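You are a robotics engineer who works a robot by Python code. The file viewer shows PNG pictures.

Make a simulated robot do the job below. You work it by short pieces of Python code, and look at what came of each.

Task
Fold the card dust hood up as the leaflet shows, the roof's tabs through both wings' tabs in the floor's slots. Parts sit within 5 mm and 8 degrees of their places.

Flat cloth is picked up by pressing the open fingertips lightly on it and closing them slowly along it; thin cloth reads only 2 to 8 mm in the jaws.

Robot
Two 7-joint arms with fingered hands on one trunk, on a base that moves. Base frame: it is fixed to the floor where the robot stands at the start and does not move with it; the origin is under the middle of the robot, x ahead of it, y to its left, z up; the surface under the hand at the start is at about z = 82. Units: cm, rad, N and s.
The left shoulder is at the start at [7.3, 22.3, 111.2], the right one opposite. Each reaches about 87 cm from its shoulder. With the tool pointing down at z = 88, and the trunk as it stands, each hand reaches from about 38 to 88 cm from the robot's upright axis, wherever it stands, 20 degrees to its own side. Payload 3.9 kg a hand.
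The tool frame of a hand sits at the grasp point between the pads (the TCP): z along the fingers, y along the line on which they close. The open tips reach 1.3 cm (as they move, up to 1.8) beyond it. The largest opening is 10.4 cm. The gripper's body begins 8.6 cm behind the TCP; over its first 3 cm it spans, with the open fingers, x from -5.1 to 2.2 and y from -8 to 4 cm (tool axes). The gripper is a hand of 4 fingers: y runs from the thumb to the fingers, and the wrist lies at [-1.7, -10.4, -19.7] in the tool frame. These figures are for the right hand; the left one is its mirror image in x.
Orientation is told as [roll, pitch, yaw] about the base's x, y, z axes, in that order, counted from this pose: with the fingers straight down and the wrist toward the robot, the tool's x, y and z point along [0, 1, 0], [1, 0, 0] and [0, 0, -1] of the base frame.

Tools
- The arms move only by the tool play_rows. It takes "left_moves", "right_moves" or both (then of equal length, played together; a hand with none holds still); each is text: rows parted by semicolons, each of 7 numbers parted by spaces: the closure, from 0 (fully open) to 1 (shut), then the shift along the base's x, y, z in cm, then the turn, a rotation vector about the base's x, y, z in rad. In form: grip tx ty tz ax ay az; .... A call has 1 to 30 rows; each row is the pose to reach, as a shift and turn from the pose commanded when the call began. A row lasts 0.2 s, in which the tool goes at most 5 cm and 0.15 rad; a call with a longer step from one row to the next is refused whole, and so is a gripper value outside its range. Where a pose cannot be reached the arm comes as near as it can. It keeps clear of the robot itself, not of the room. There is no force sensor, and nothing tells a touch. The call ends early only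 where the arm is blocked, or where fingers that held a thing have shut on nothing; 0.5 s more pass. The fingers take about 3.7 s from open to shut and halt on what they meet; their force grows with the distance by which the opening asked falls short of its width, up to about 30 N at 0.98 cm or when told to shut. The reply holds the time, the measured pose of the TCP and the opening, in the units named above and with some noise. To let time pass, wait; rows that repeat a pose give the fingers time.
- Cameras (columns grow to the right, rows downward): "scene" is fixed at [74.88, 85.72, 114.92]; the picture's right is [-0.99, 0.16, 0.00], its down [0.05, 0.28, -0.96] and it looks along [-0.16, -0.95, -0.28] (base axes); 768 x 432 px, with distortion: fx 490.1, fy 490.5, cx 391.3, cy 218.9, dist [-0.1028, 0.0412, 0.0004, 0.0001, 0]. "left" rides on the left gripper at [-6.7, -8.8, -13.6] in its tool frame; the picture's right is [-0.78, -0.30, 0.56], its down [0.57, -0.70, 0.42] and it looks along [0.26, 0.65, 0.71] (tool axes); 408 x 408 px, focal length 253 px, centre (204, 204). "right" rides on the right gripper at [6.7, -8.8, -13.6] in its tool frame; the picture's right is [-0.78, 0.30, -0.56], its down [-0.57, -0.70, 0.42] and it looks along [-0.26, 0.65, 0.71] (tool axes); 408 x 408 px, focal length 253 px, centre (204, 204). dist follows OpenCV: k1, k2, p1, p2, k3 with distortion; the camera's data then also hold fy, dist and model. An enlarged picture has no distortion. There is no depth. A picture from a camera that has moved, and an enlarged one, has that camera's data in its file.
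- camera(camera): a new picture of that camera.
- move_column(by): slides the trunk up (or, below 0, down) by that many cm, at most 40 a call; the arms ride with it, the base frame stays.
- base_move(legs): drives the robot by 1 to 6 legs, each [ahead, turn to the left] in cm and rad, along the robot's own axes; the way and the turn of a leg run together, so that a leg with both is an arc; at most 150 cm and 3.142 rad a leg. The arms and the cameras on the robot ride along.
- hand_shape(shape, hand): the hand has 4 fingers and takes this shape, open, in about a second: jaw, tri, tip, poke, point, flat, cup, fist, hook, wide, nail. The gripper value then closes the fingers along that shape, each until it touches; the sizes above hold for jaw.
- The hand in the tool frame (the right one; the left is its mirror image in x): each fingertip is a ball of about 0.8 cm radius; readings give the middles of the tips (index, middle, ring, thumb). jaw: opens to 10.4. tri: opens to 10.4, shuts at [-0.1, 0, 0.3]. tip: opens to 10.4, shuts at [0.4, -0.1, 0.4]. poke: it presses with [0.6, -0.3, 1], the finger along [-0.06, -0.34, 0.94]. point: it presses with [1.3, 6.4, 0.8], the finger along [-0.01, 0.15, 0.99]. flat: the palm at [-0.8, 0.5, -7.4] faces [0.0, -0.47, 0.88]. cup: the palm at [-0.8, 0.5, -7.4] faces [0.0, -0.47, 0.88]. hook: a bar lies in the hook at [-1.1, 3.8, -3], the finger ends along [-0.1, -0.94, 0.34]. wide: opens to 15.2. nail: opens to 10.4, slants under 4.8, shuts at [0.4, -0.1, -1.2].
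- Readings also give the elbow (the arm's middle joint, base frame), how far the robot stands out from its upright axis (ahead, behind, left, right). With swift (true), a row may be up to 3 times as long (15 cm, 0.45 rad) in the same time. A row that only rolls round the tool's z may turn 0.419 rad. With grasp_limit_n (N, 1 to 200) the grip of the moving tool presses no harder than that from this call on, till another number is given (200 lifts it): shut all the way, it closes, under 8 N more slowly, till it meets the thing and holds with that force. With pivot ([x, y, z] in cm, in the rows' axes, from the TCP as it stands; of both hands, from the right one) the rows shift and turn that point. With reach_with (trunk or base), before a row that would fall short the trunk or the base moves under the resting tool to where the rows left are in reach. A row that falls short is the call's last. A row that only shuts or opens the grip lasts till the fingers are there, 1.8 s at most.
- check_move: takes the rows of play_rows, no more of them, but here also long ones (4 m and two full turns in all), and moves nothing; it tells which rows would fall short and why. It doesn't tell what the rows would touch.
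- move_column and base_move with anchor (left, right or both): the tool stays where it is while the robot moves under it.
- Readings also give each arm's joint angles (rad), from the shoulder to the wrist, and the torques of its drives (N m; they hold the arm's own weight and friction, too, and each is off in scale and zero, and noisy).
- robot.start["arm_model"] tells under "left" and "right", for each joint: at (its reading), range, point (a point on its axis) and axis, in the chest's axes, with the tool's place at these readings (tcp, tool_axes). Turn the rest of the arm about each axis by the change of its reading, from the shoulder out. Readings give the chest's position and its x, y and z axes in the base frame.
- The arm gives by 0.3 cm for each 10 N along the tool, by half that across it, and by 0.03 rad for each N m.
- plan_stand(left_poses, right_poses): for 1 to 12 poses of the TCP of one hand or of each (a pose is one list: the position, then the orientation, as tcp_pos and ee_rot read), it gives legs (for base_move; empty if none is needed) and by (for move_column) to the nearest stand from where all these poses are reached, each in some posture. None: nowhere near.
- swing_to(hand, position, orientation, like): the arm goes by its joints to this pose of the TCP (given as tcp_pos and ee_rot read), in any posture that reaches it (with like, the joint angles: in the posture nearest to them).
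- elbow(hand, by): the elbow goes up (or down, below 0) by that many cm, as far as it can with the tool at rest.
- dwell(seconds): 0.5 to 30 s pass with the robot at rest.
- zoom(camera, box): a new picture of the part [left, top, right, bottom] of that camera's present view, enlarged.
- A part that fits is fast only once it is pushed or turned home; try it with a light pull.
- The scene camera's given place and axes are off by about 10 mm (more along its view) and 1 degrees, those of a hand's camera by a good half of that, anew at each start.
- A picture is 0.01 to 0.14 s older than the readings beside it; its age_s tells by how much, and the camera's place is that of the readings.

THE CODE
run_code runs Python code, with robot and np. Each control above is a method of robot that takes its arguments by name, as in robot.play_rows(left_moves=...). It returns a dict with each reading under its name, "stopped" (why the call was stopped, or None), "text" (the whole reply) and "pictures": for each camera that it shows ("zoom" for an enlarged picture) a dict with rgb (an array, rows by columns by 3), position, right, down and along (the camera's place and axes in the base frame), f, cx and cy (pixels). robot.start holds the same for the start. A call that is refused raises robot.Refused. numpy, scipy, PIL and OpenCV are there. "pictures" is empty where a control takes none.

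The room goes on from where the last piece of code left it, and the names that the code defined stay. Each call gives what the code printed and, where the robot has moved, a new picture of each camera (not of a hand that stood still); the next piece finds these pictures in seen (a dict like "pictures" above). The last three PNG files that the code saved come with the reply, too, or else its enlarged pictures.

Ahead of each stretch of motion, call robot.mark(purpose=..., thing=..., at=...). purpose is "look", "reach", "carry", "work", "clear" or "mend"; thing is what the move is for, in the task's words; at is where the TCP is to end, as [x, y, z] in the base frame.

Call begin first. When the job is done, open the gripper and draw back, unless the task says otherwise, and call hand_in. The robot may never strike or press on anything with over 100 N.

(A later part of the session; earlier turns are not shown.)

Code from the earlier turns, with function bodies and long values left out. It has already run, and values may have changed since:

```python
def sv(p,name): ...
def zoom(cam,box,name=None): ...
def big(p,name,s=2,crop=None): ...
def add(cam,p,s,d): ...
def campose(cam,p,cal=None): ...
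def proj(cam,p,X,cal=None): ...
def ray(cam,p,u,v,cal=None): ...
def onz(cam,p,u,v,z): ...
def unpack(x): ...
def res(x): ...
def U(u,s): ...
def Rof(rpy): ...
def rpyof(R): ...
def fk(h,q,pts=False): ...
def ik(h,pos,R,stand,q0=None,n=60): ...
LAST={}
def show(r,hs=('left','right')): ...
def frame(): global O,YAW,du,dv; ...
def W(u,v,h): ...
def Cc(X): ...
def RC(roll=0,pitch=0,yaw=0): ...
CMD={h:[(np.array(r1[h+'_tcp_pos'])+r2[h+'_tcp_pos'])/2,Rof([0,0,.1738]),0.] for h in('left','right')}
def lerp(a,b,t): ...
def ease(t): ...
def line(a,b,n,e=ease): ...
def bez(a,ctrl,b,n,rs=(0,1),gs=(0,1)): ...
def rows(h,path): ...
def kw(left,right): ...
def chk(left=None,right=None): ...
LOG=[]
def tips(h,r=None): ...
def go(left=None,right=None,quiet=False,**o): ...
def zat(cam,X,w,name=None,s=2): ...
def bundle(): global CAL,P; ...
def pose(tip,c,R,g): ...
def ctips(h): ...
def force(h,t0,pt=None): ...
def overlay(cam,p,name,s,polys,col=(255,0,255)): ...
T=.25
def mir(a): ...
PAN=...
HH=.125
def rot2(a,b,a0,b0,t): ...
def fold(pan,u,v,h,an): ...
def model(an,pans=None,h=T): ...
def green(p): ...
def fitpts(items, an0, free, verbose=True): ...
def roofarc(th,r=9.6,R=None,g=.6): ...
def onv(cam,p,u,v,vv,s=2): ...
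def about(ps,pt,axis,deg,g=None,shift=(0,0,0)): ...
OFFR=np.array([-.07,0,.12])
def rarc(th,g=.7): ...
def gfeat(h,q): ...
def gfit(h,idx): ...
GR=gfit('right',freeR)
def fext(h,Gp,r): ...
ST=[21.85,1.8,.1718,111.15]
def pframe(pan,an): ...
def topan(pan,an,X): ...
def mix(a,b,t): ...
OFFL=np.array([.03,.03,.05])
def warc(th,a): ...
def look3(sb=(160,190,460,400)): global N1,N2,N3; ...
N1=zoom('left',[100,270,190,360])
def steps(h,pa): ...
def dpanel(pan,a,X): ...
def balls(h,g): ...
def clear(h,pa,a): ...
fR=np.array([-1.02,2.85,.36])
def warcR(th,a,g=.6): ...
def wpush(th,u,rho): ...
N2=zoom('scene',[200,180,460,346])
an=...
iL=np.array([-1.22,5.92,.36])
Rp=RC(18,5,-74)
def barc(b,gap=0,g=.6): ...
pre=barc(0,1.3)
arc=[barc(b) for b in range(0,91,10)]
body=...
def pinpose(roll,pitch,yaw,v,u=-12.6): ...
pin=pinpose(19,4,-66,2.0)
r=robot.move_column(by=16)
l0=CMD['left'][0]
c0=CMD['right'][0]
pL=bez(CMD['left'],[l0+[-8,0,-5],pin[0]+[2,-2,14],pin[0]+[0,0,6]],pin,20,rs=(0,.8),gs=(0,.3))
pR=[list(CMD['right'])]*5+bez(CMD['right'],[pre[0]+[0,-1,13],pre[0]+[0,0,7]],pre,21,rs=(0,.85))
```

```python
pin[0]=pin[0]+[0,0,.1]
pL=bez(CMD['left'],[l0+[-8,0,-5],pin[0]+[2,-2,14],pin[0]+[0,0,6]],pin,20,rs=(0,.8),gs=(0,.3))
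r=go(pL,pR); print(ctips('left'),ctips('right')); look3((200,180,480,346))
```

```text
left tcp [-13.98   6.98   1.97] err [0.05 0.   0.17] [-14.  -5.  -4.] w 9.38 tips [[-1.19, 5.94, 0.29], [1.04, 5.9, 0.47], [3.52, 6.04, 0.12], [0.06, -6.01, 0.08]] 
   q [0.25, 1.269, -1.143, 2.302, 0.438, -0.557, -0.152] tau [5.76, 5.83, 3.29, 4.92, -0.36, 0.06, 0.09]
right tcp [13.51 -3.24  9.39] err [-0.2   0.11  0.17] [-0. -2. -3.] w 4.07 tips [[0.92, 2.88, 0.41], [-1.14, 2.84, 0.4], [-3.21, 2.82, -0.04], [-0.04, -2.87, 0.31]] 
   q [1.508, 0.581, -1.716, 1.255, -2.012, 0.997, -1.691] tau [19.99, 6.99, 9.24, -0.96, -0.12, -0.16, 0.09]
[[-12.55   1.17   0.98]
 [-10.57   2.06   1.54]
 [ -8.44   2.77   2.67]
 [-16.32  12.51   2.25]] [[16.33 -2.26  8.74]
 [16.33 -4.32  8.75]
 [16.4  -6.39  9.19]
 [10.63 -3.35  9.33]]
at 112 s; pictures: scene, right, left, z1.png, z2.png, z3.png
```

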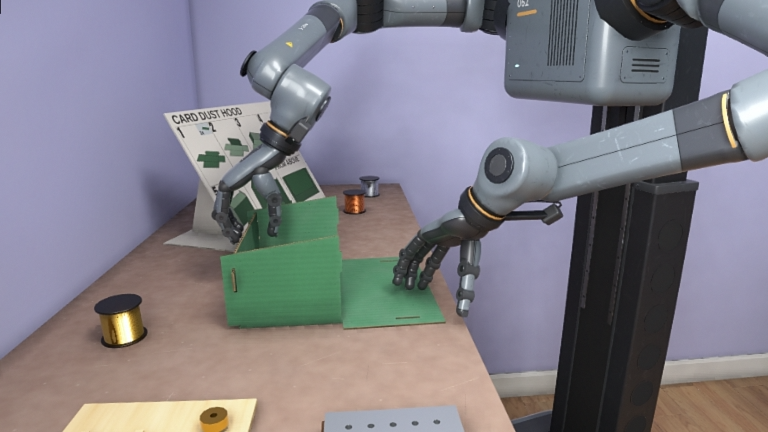

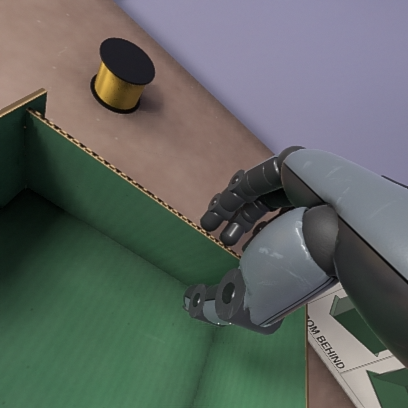

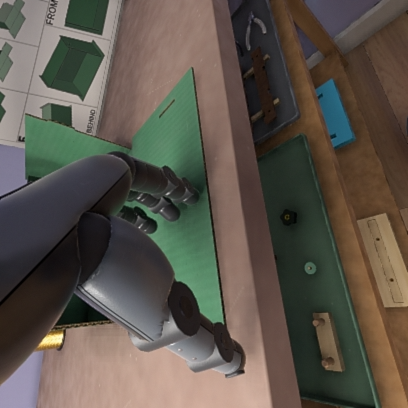

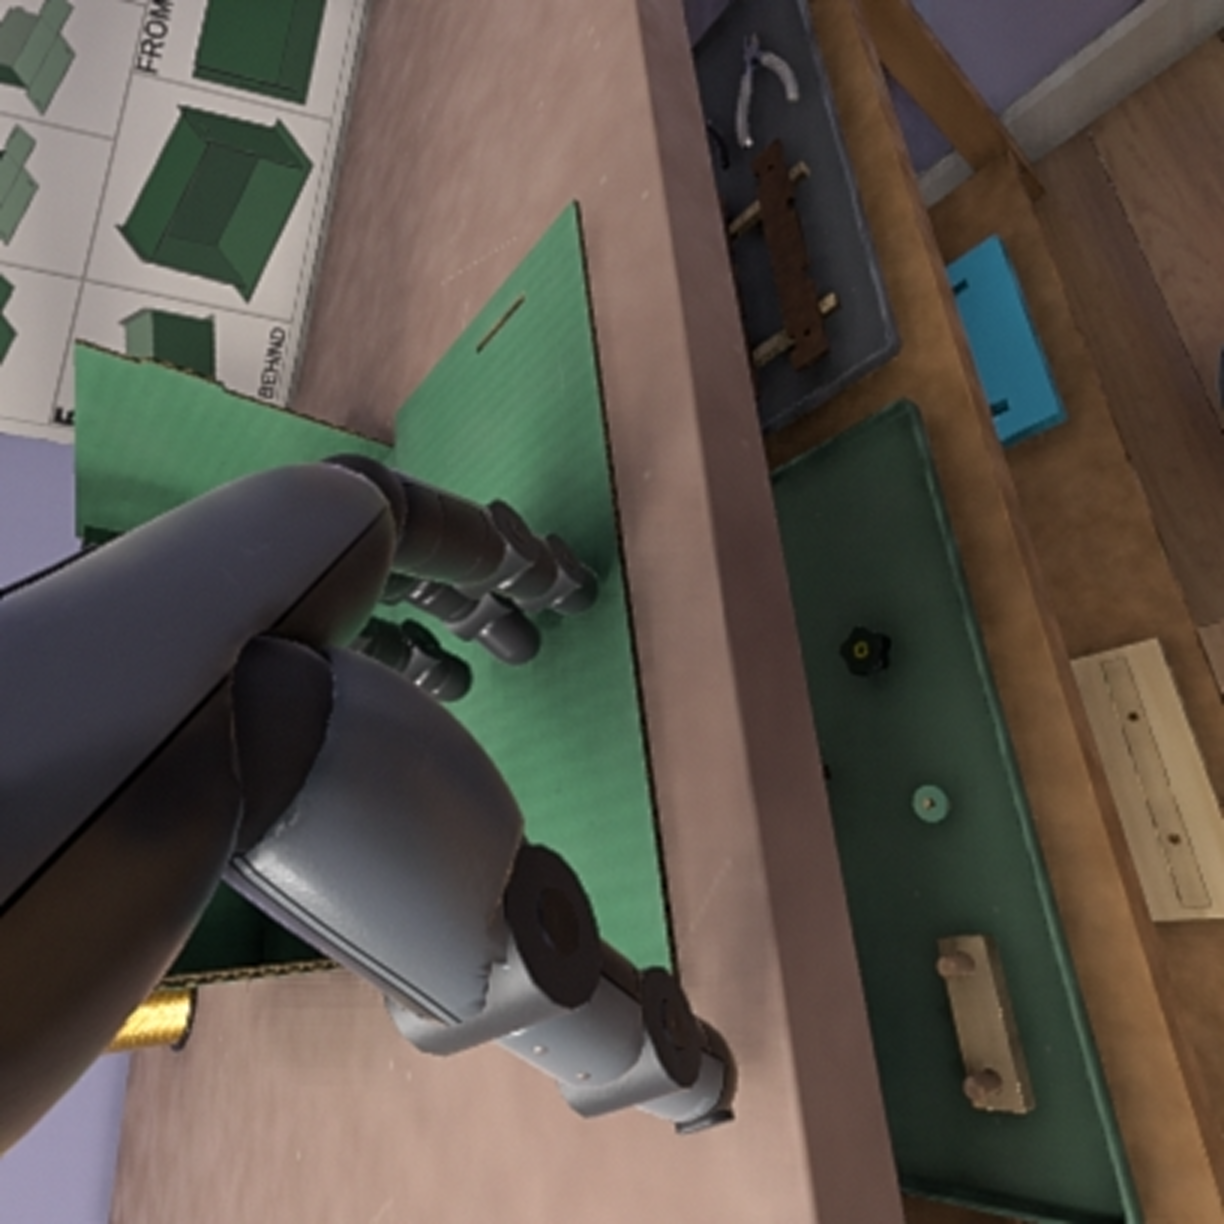

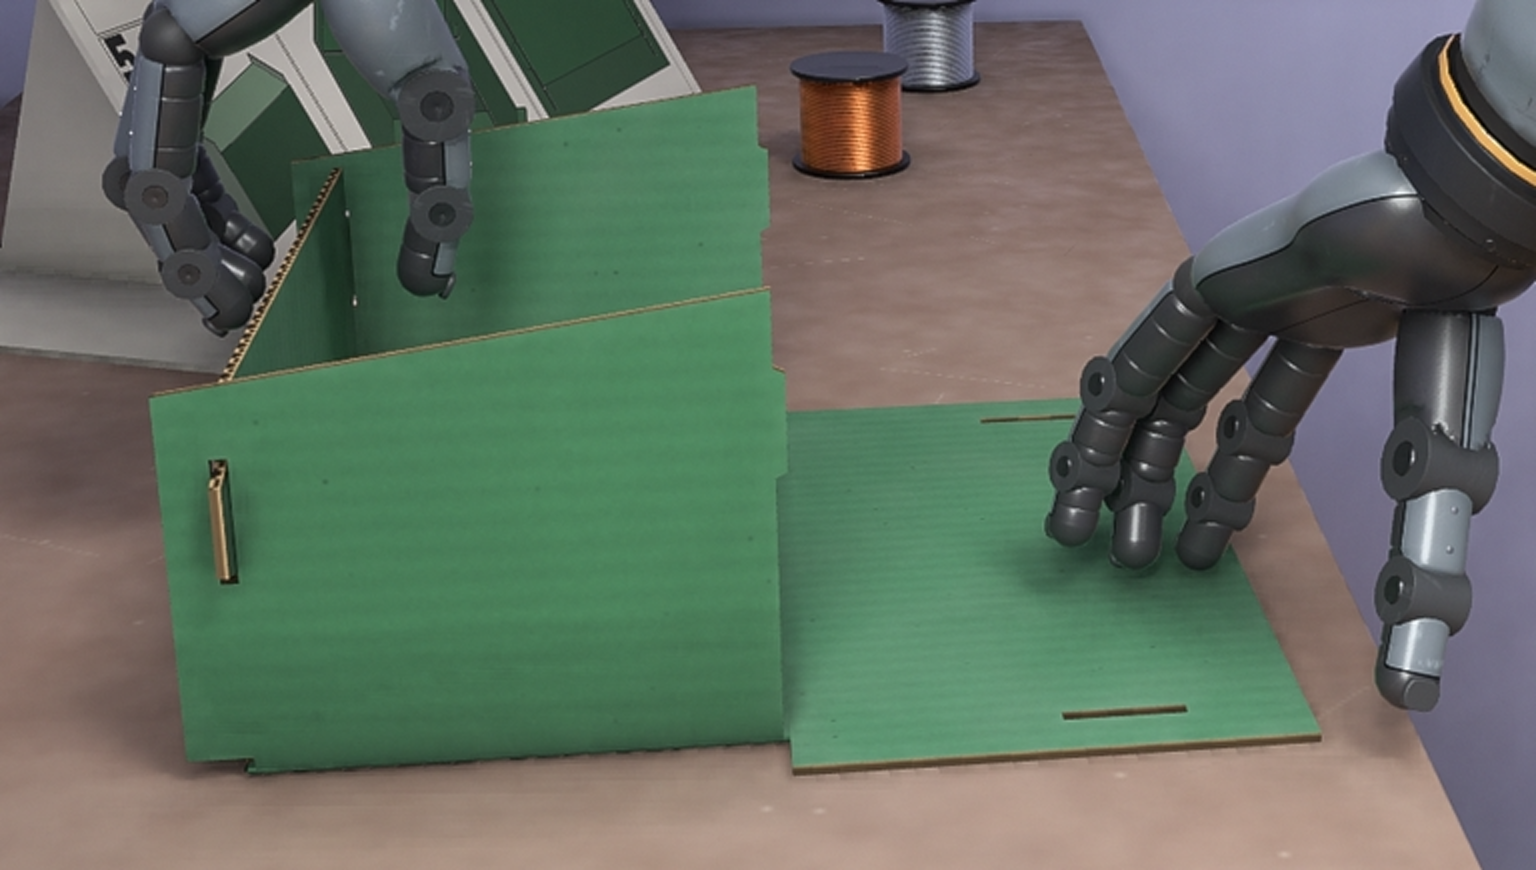

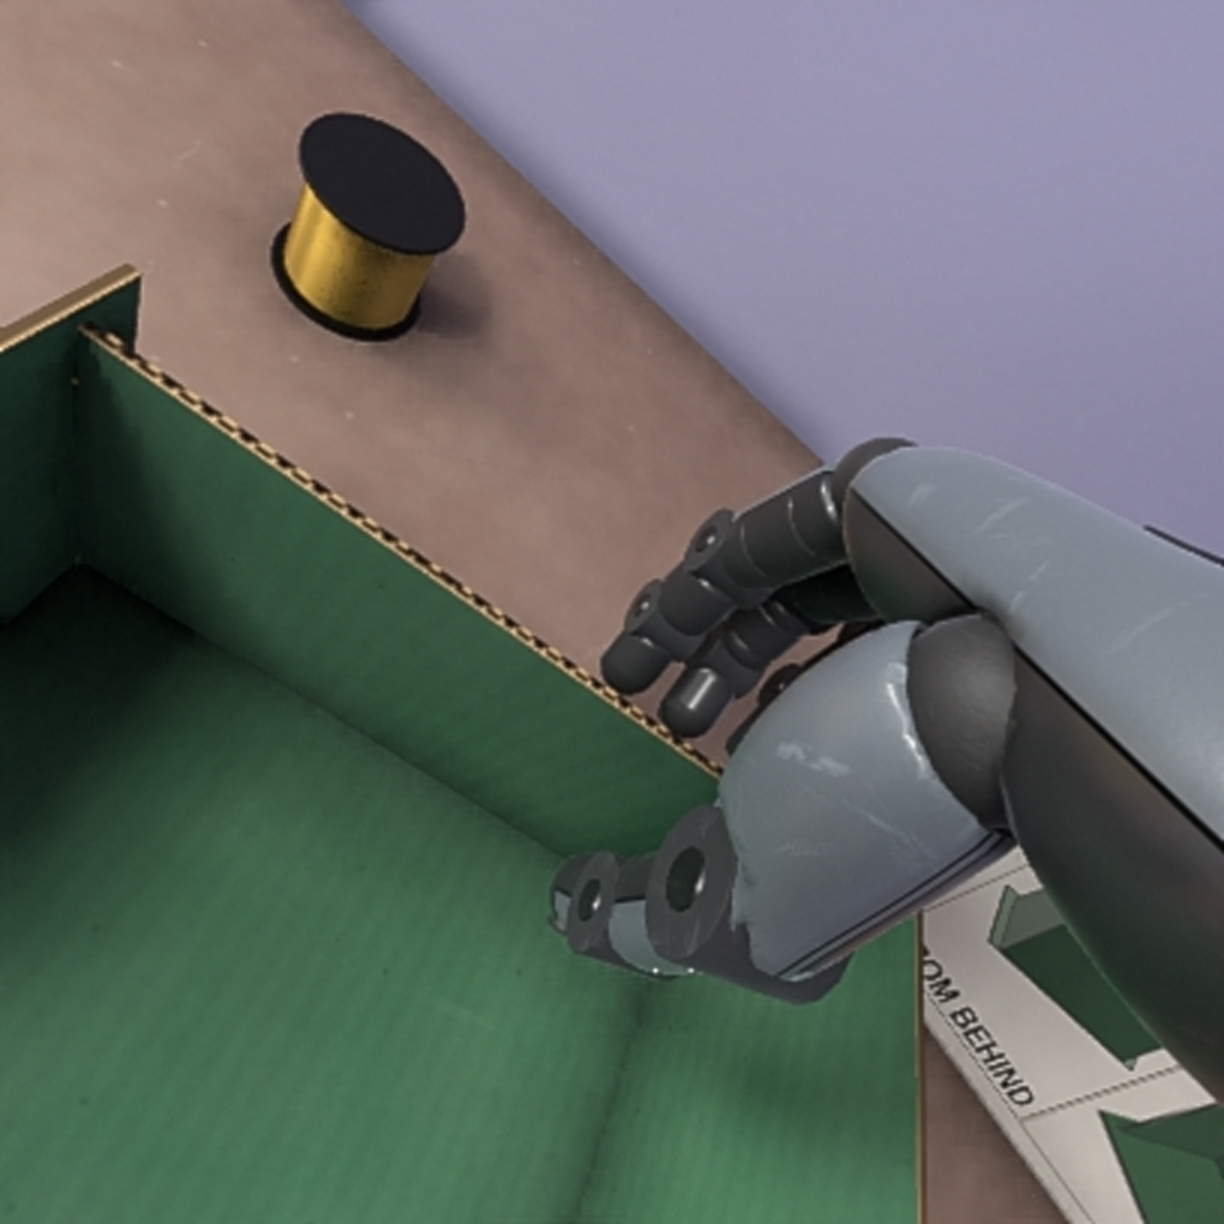

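```python
import inspect
print(Cc(CMD['left'][0]), Cc(CMD['right'][0]))
print(ctips('left')); print(ctips('right'))
for b in (0,30,60,90):
    p=barc(b); print(b, np.round(Cc(p[0]),2), np.round(p[0],2))
look3([280,160,480,346])
```

```text
[-14.03   6.98   1.8 ] [13.71 -3.36  9.22]
[[-12.55   1.17   0.98]
 [-10.57   2.06   1.54]
 [ -8.44   2.77   2.67]
 [-16.32  12.51   2.25]]
[[16.33 -2.26  8.74]
 [16.33 -4.32  8.75]
 [16.4  -6.39  9.19]
 [10.63 -3.35  9.33]]
0 [12.41 -3.39  9.21] [82.94 10.11 91.14]
30 [ 6.2  -3.55 14.97] [76.74 10.41 96.9 ]
60 [-2.07 -3.76 16.94] [68.47 10.8  98.86]
90 [-10.31  -3.97  14.61] [60.23 11.2  96.54]
at 114 s; pictures: z1.png, z2.png, z3.png
```

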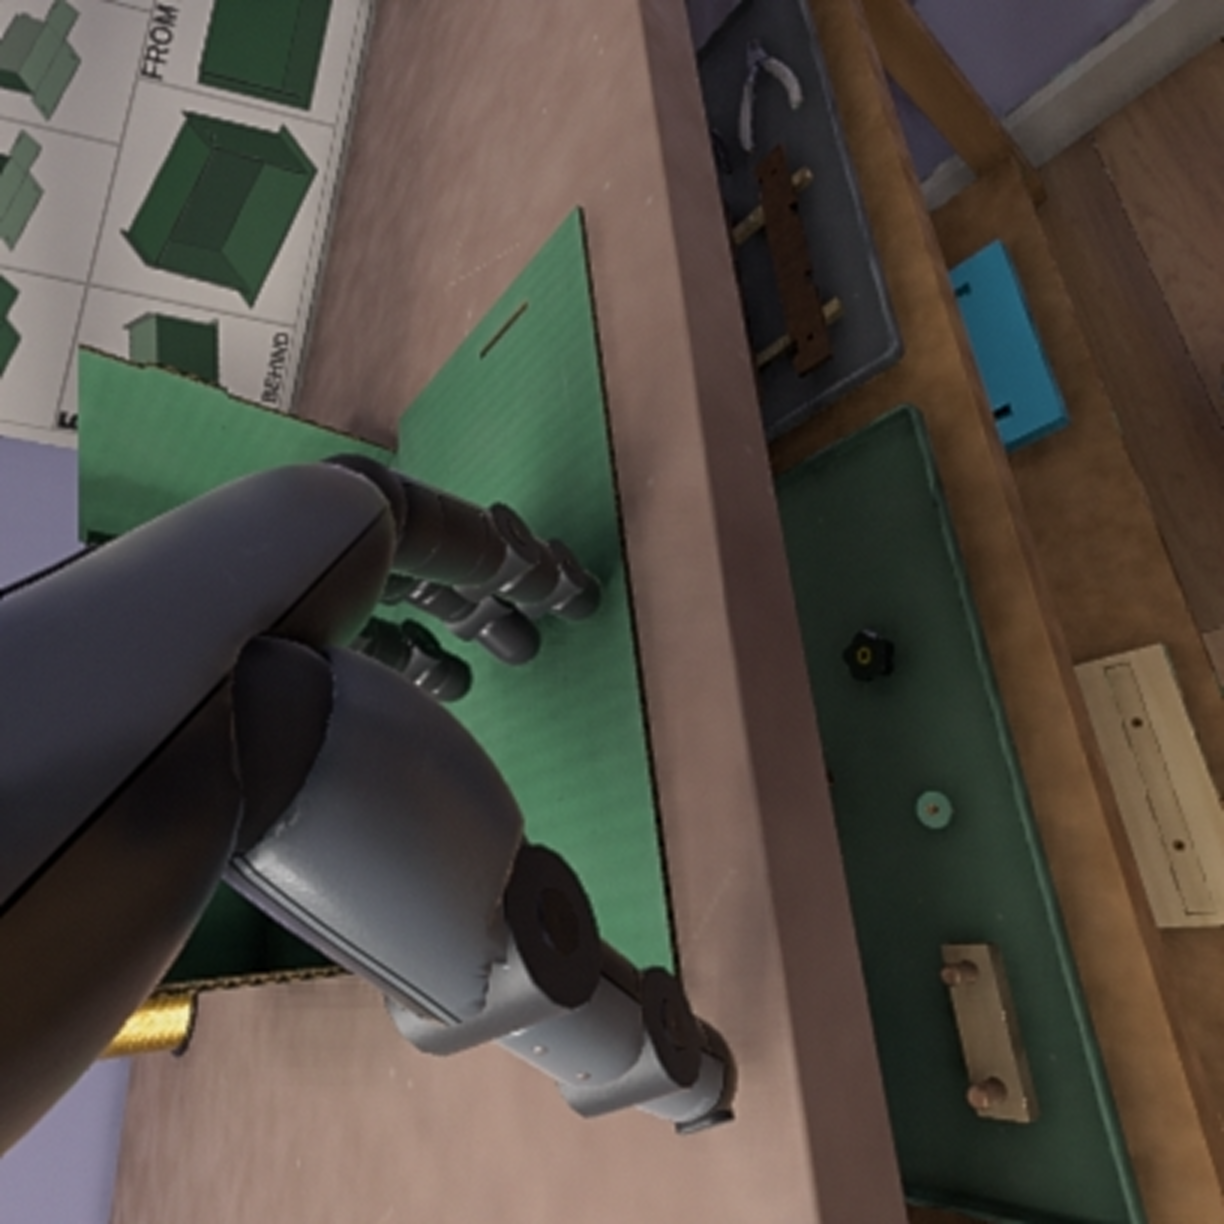

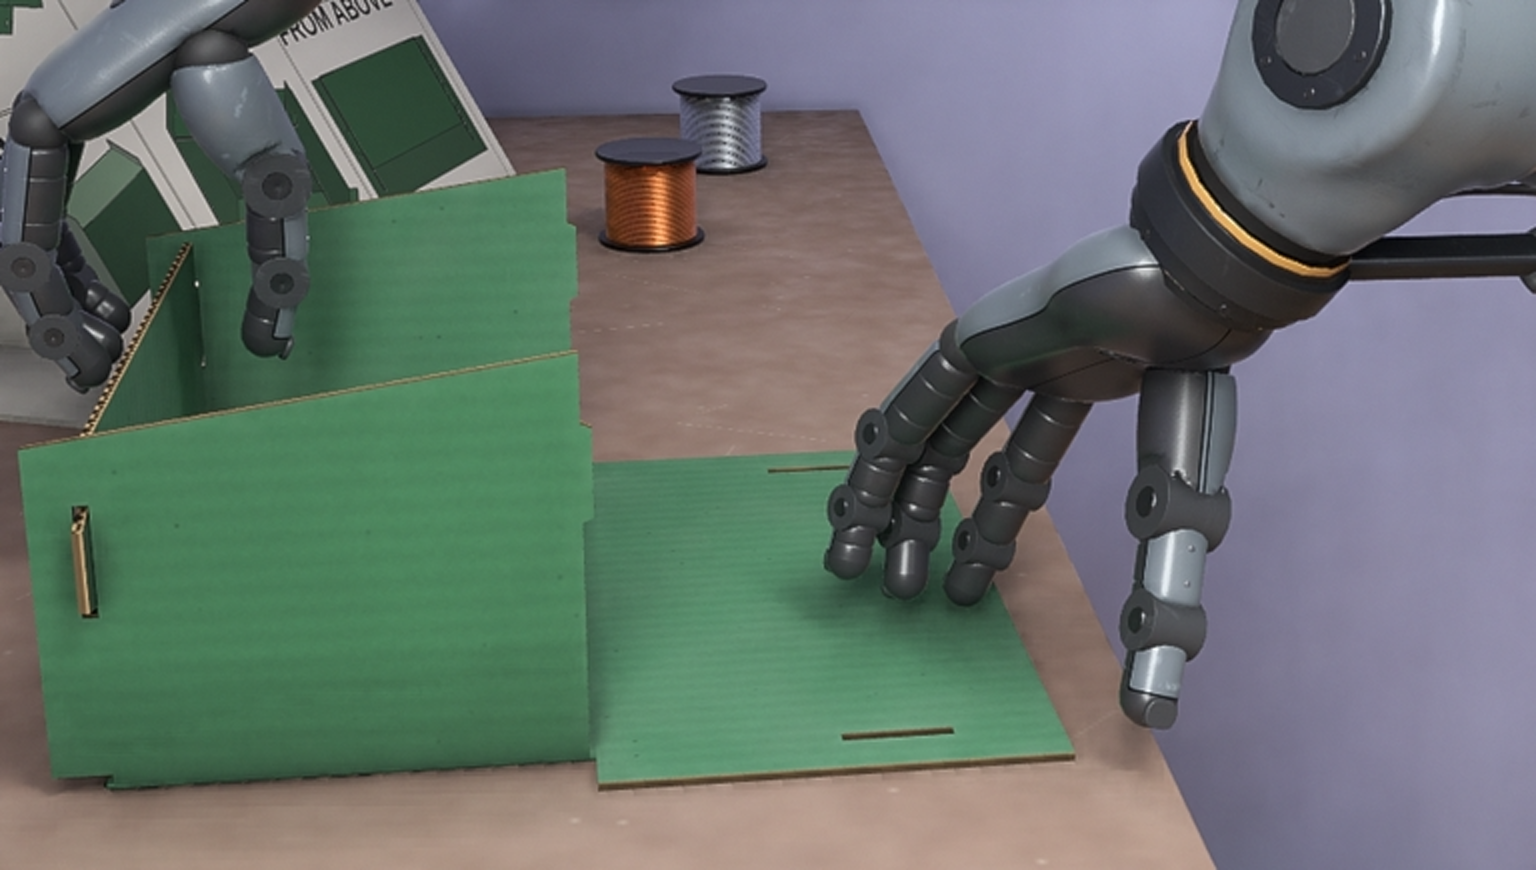

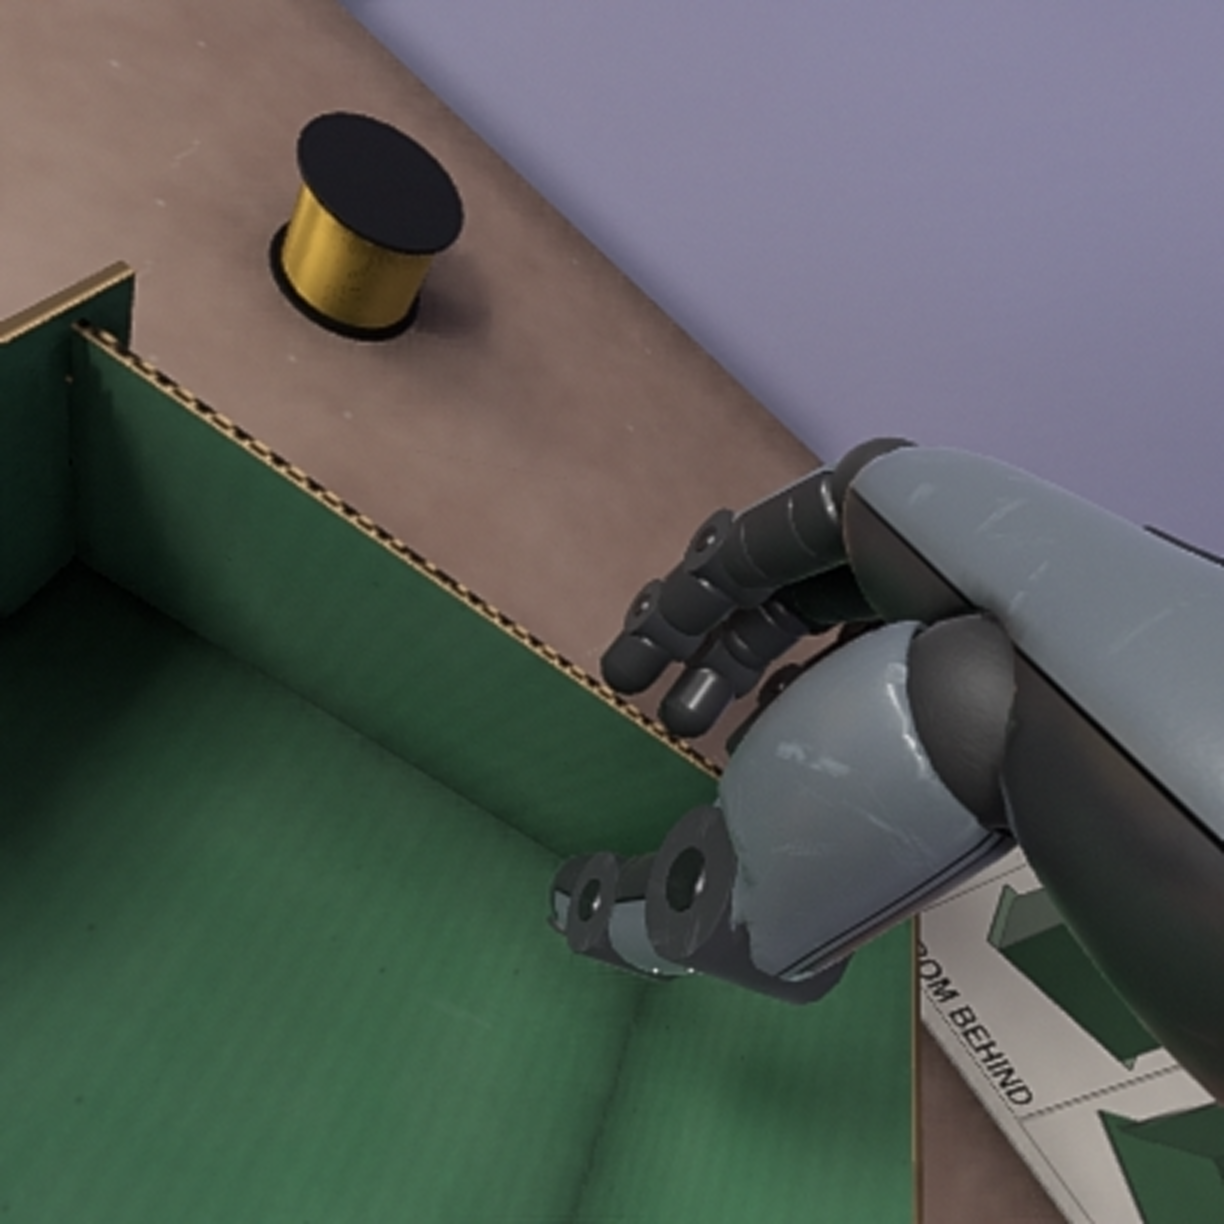

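```python
robot.mark(purpose='work',thing='back of the card dust hood (raise it with roof and wings)',at=[float(x) for x in barc(90)[0]])
pr=line(CMD['right'],barc(0),3)+[barc(b) for b in (2,5,9,14,19,24,29,34,39,43,45)]
pin2=[CMD['left'][0]+np.array([0,0,-.12]),CMD['left'][1],0.]
pl=line(CMD['left'],pin2,2)+[pin2]*(len(pr)-2)
print(steps('right',pr))
r=go(pl,pr); print(fext('right',GR,r)[1])
look3([270,140,490,346])
```

```text
(np.float64(1.4311236380272614), 0.01939254724438145)
left tcp [-14.01   6.71   2.28] err [ 0.03 -0.27  0.6 ] [-29. -11. -11.] w 9.29 tips [[-1.09, 5.06, 0.44], [1.04, 5.9, 0.47], [3.52, 6.04, 0.12], [0.06, -6.01, 0.08]] 
   q [0.251, 1.276, -1.145, 2.306, 0.452, -0.536, -0.159] tau [3.97, 7.42, 1.82, 1.15, -0.38, -1.19, -0.04]
right tcp [ 2.54 -3.61 17.01] err [0.34 0.05 0.53] [  0. -13.  -5.] w 4.03 tips [[0.87, 2.67, 0.39], [-1.14, 2.84, 0.4], [-3.21, 2.82, -0.04], [-0.04, -2.87, 0.31]] 
   q [1.714, 0.682, -1.724, 1.838, -2.199, 1.316, -1.216] tau [12.33, 0.8, 9.22, 2.18, 1.67, -1.17, -0.02]
[-8.28  2.43 -6.83]
at 118 s; pictures: scene, right, left, z1.png, z2.png, z3.png
```

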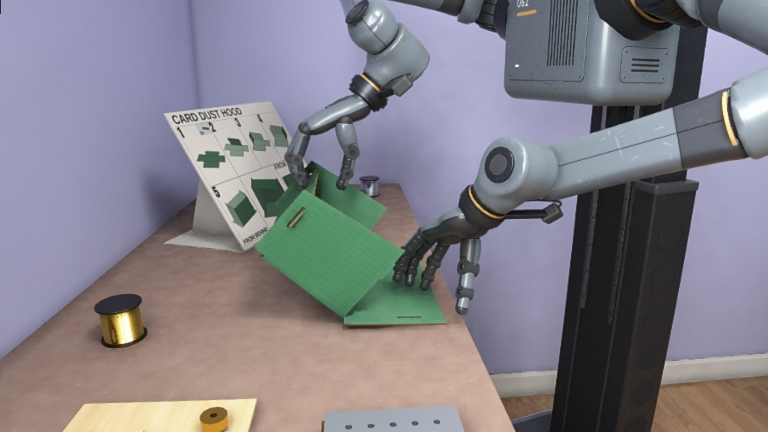

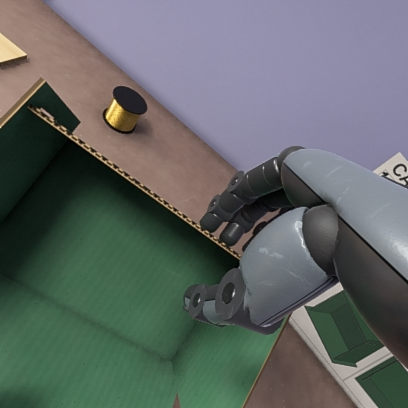

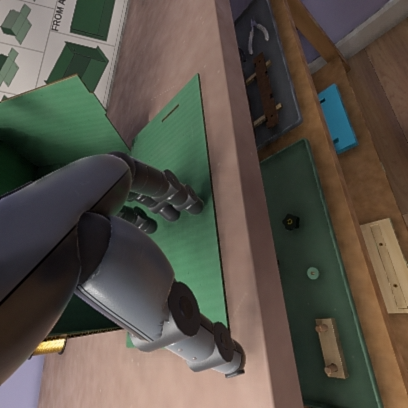

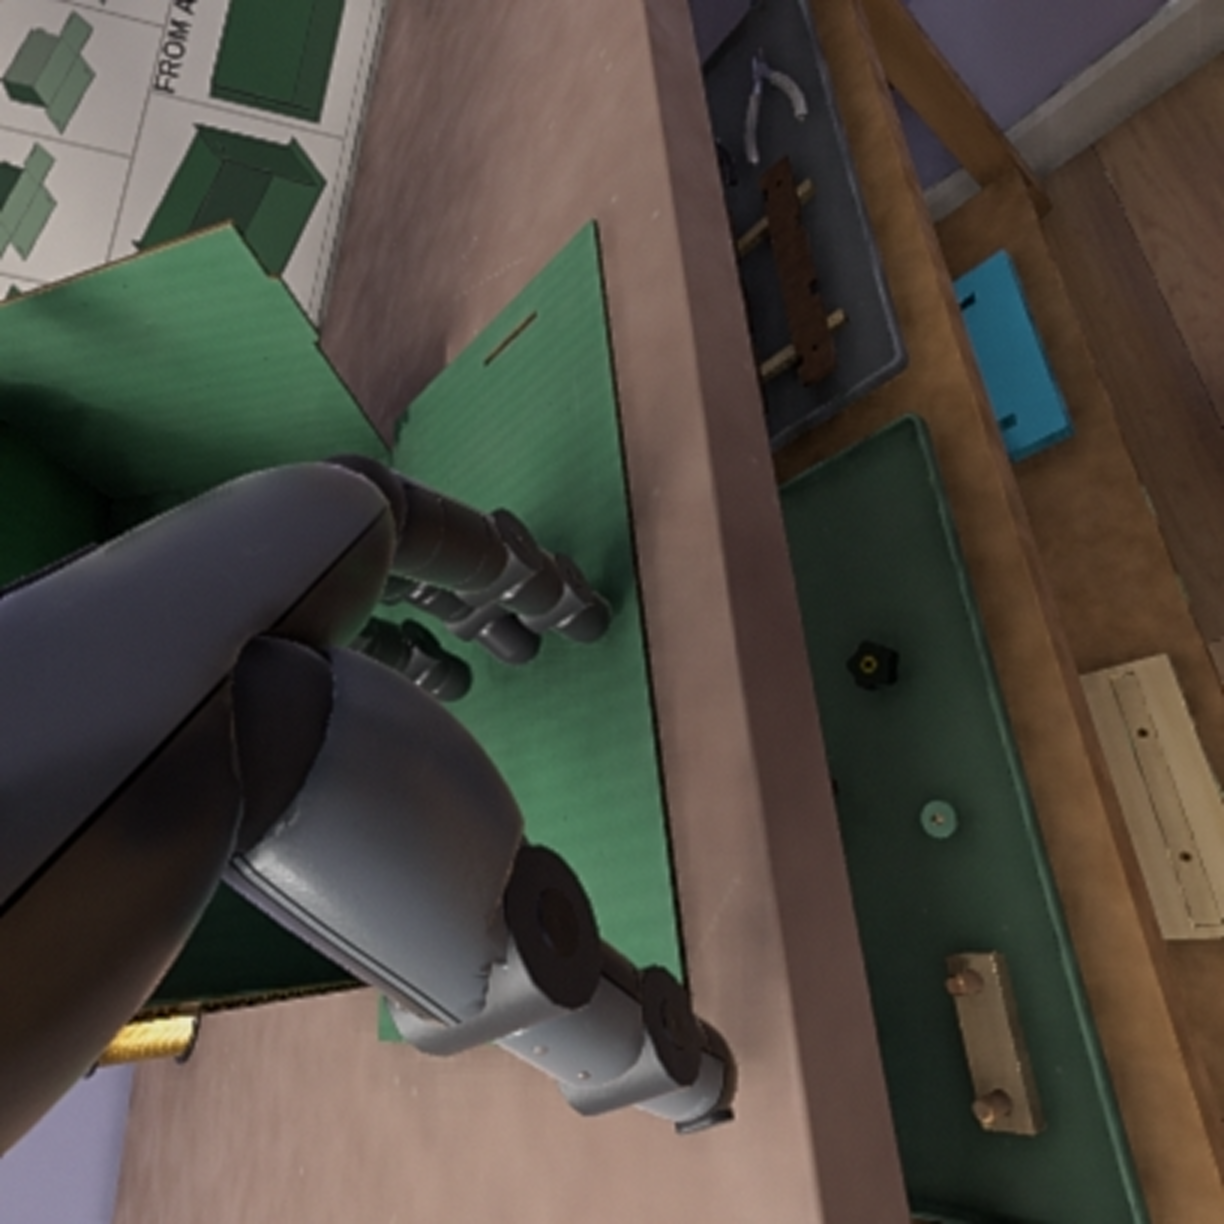

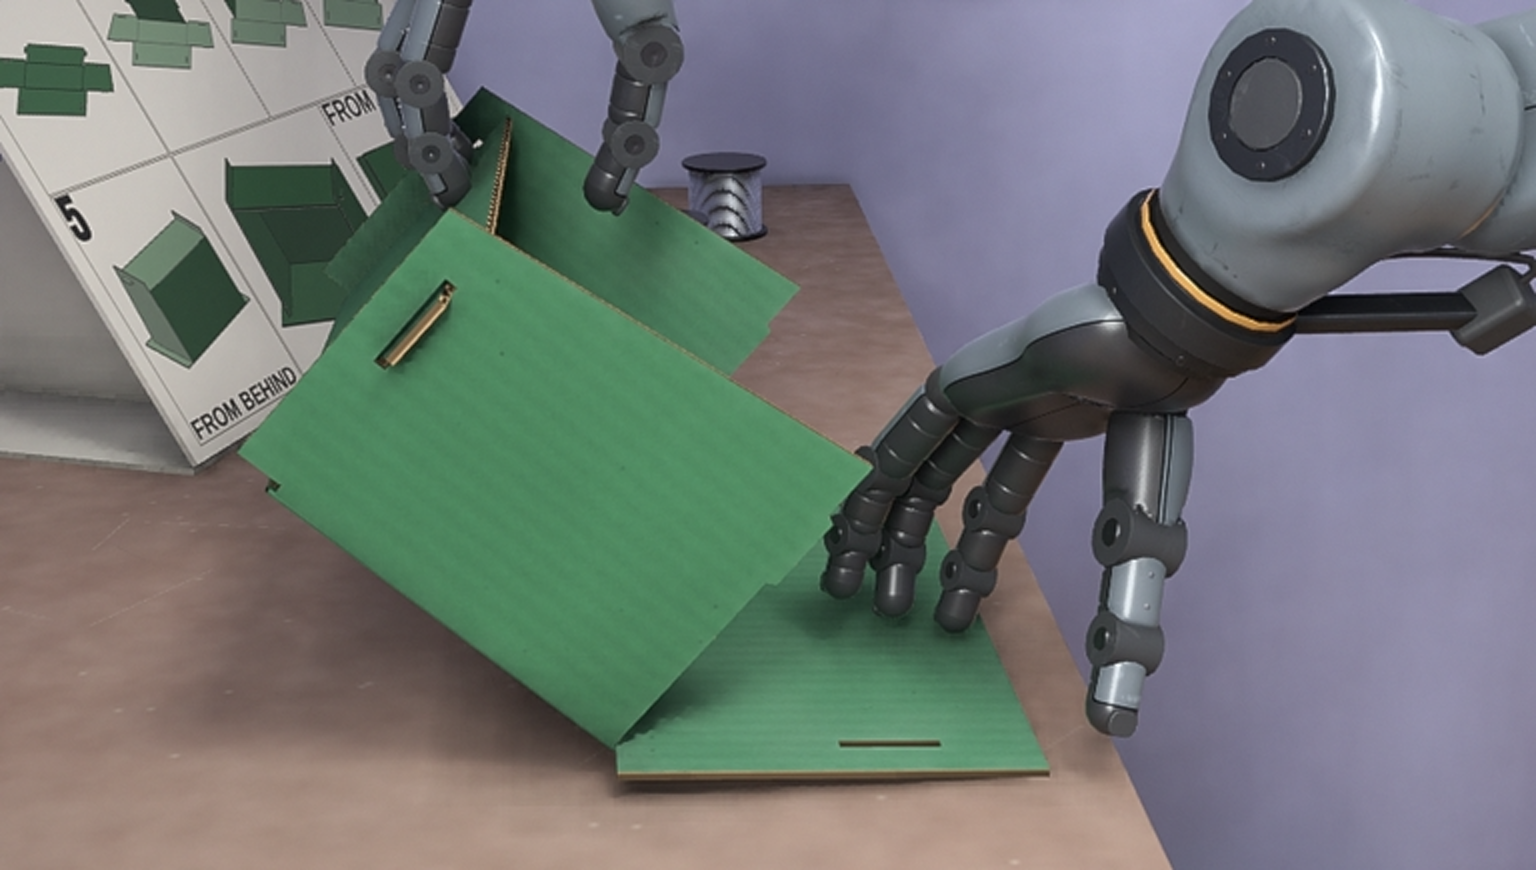

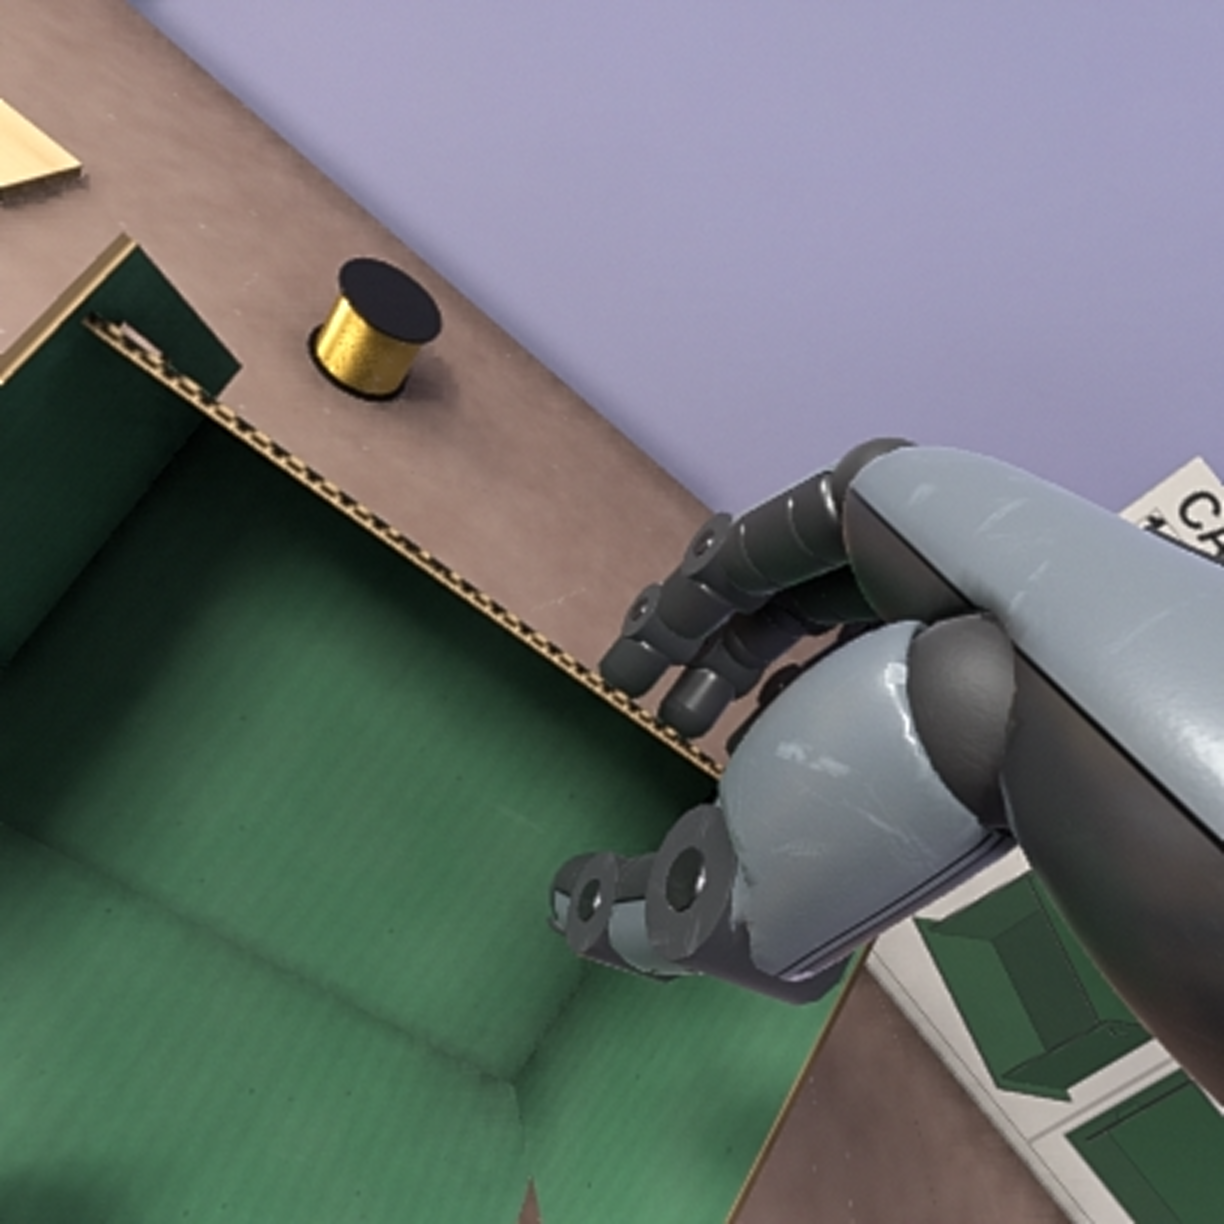

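```python
print(N2['rgb'].shape, N1['rgb'].shape)
print(ctips('left')); print(ctips('right'))
for c,l in LOG[-4:]:
    print(l['left_joint torques'], l['left_fingertips'][0], l['right_joint torques'])
```

```text
(435, 768, 3) (408, 408, 3)
[[-12.83   1.75   1.31]
 [-10.63   1.75   1.95]
 [ -8.51   2.47   3.08]
 [-16.31  12.26   2.46]]
[[ 5.22 -2.68 16.89]
 [ 5.43 -4.68 16.9 ]
 [ 5.41 -6.76 17.33]
 [-0.28 -3.7  16.42]]
[15.67, 2.13, 5.91, 4.43, -0.66, 0.51, 0.27] [-0.66, 0.44, 0.43] [18.64, 6.39, 10.38, -1.8, 0.4, 0.22, 0.09]
[17.6, 3.47, 7.61, 4.89, -1.33, 0.65, 0.28] [-0.91, 2.42, 0.41] [18.72, 6.46, 9.75, -0.61, 0.34, 0.22, 0.05]
[5.76, 5.83, 3.29, 4.92, -0.36, 0.06, 0.09] [-1.19, 5.94, 0.29] [19.99, 6.99, 9.24, -0.96, -0.12, -0.16, 0.09]
[3.97, 7.42, 1.82, 1.15, -0.38, -1.19, -0.04] [-1.09, 5.06, 0.44] [12.33, 0.8, 9.22, 2.18, 1.67, -1.17, -0.02]
at 118 s; pictures: none, as the robot has not moved
```

```python
print(PAN)
it=[('scene',N2,2,'floor',(0,12.85,.25),(617,774)),('scene',N2,2,'floor',(-14,12.85,.25),(1049,770)),
    ('scene',N2,2,'wL',(0.2,23.63,0),(872,464)),('scene',N2,2,'wL',(15.52,21.45,0),(450,209)),
    ('scene',N2,2,'wR',(0.2,-23.63,.25),(799,289)),('scene',N2,2,'wR',(15.52,-21.45,.25),(483,88)),
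    ('left',N1,3,'floor',(-14,-12.85,.25),(592,220)),('left',N1,3,'wR',(0.2,-23.63,.25),(230,224)),
    ('left',N1,3,'floor',(0,12.85,.25),(379,1040))]
a45=fitpts(it,dict(an,back=42),['u','v','yaw','back','floor','h'])
overlay('scene',N2,'o1.png',2,model(a45)); overlay('left',N1,'o2.png',3,model(a45))
```

```text
{'floor': [[(0, 12.85), (-14, 12.85), (-14, -12.85), (0, -12.85)], [(-7.29, 10.82), (-10.69, 10.82), (-10.69, 11.23), (-7.29, 11.23)], [(-7.29, -10.82), (-10.69, -10.82), (-10.69, -11.23), (-7.29, -11.23)]], 'back': [[(0, 11.03), (14.03, 11.03), (14.03, -11.03), (0, -11.03)]], 'roof': [[(14.03, 10.84), (19.5, 10.84), (19.81, 11.91), (22.19, 11.91), (22.53, 10.84), (24.2, 10.84), (24.2, -10.84), (22.53, -10.84), (22.19, -11.91), (19.81, -11.91), (19.5, -10.84), (14.03, -10.84)]], 'wL': [[(0.2, 11.03), (13.85, 11.03), (13.85, 11.42), (15.52, 11.42), (15.52, 21.45), (0.2, 23.63), (0.2, 21.56), (-0.12, 21.39), (-0.12, 18.68), (0.2, 18.51)], [(14.235, 16.32), (13.81, 16.32), (13.81, 19.7), (14.235, 19.7)]], 'wR': [[(0.2, -11.03), (13.85, -11.03), (13.85, -11.42), (15.52, -11.42), (15.52, -21.45), (0.2, -23.63), (0.2, -21.56), (-0.12, -21.39), (-0.12, -18.68), (0.2, -18.51)], [(14.235, -16.32), (13.81, -16.32), (13.81, -19.7), (14.235, -19.7)]]}
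{'u': -0.061, 'v': -0.301, 'yaw': 1.039, 'roof': 90.1, 'h': 0.791, 'back': 42.659, 'floor': -3.322, 'wL': 90.05, 'wR': 90.05} res [-0.33 -0.49  0.04  0.12  0.31  1.68 -0.38 -0.7  -0.26 -0.95 -1.4  -1.28  0.87 -1.52  1.3  -0.31  1.    1.22]
at 118 s; pictures: o1.png, o2.png
```

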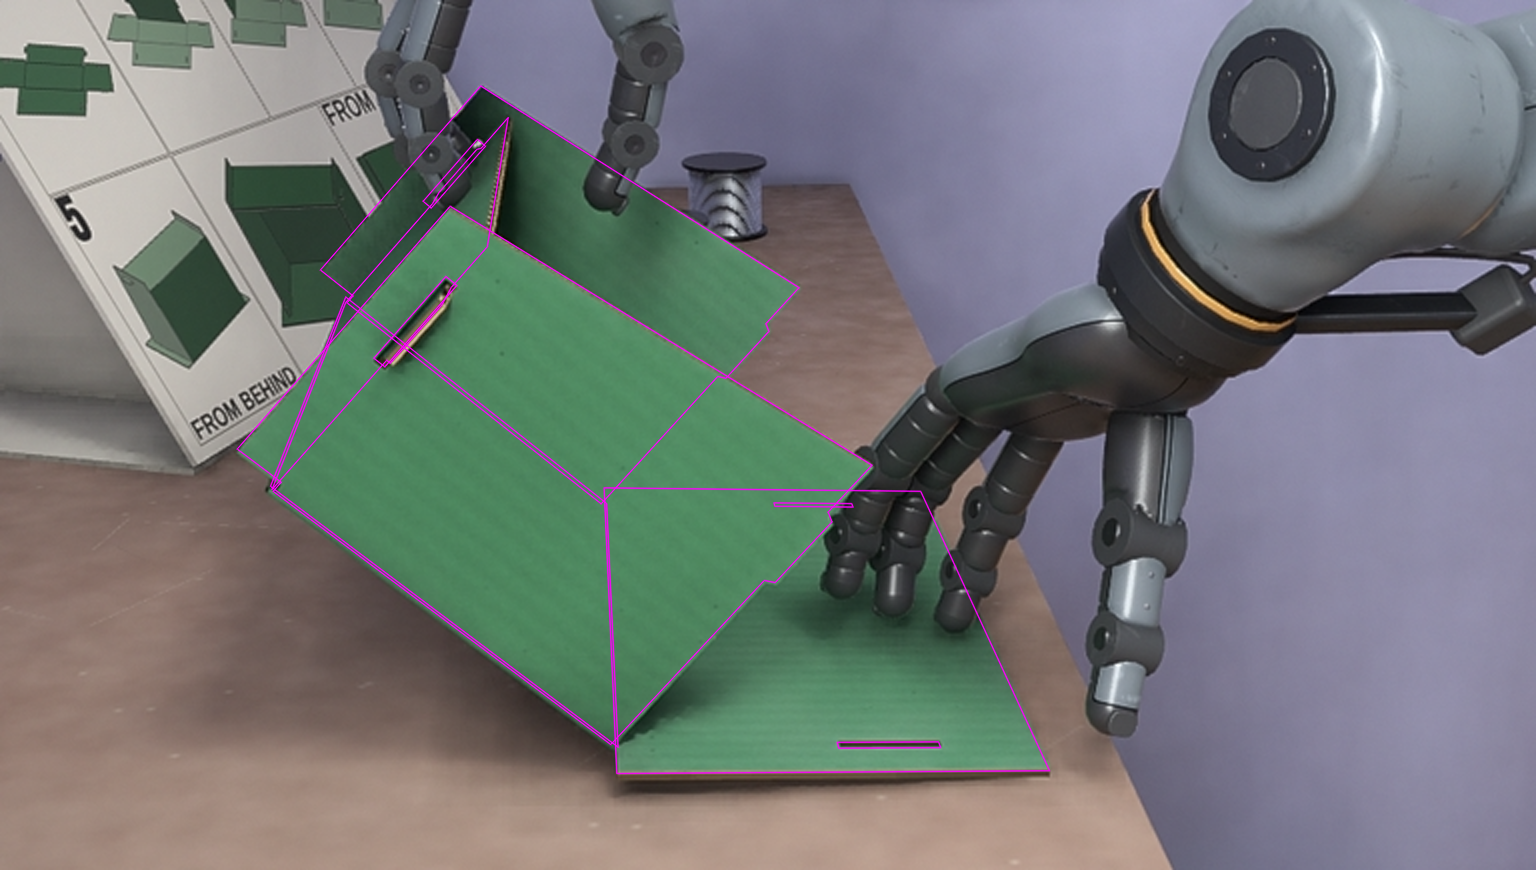

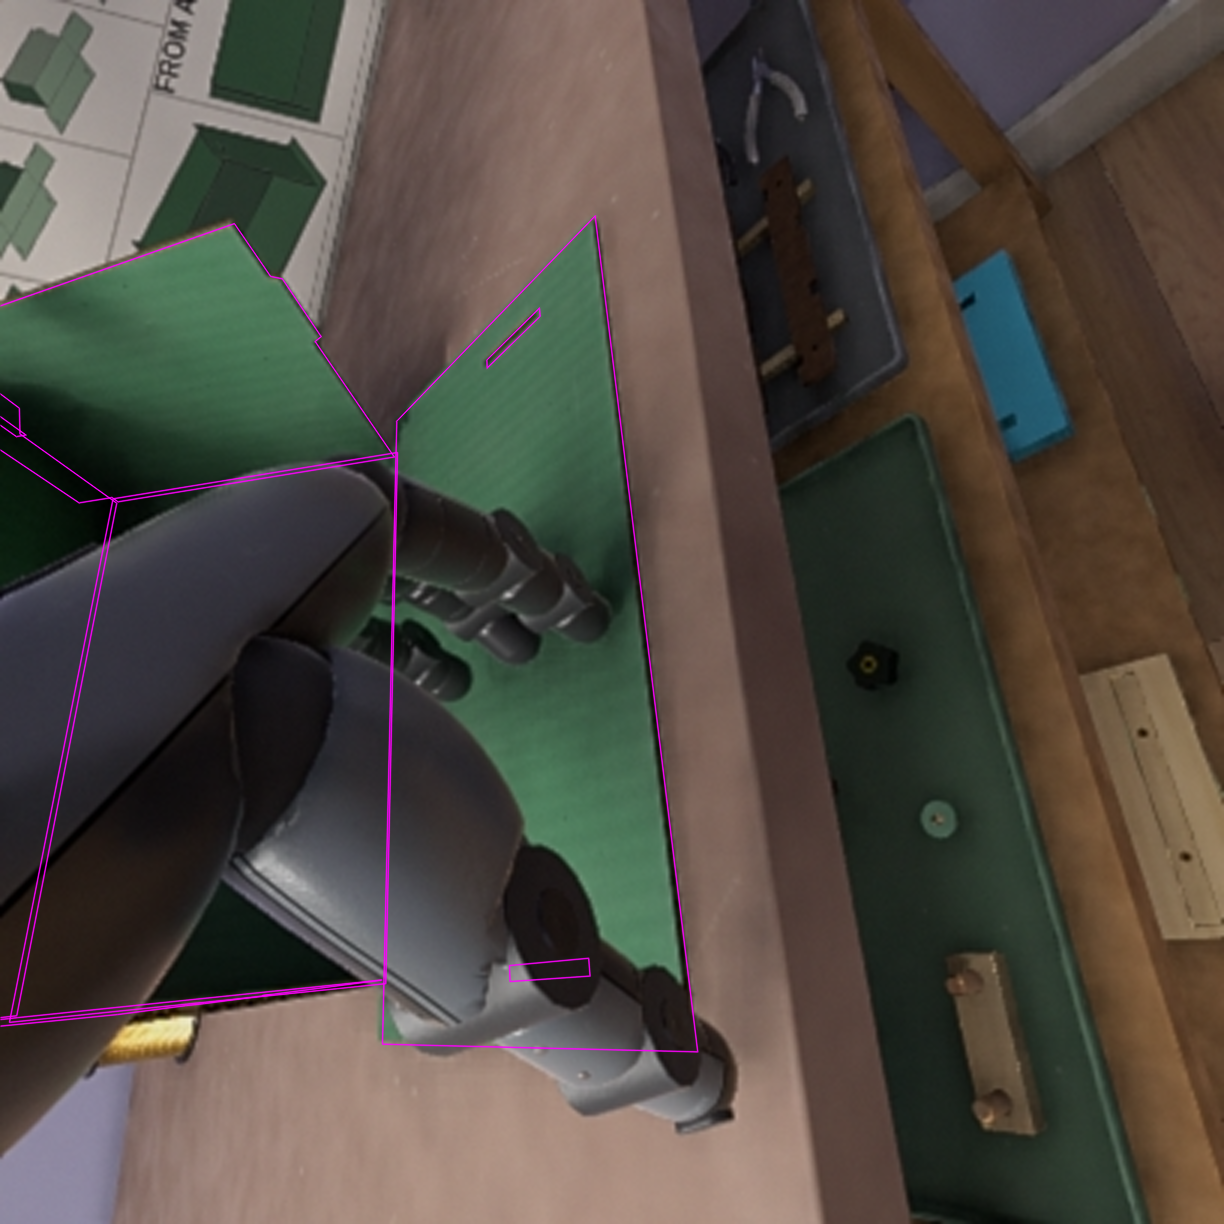

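```python
print(force('left',np.array(LOG[-2][1]['left_joint torques']),pt=[-1.09,5.06,.44]))
print(fext('right',GR,LOG[-2][1]), fext('right',GR,LOG[-1][1]))
for t in tips('right')[:3]: print(topan('roof',a45,t) if 1 else 0)
```

```text
[ 2.85  1.43 -8.29]
(array([ 0.17,  0.27,  0.02,  0.46, -0.11,  0.08,  0.  ]), array([ 0.11, -0.35,  0.4 ])) (array([-4.51, -5.56, -0.3 ,  3.49,  2.01, -1.25, -0.13]), array([-8.28,  2.43, -6.83]))
[22.23 -2.47 -0.53]
[22.11 -4.48 -0.66]
[22.47 -6.55 -0.92]
at 118 s; pictures: none, as the robot has not moved
```

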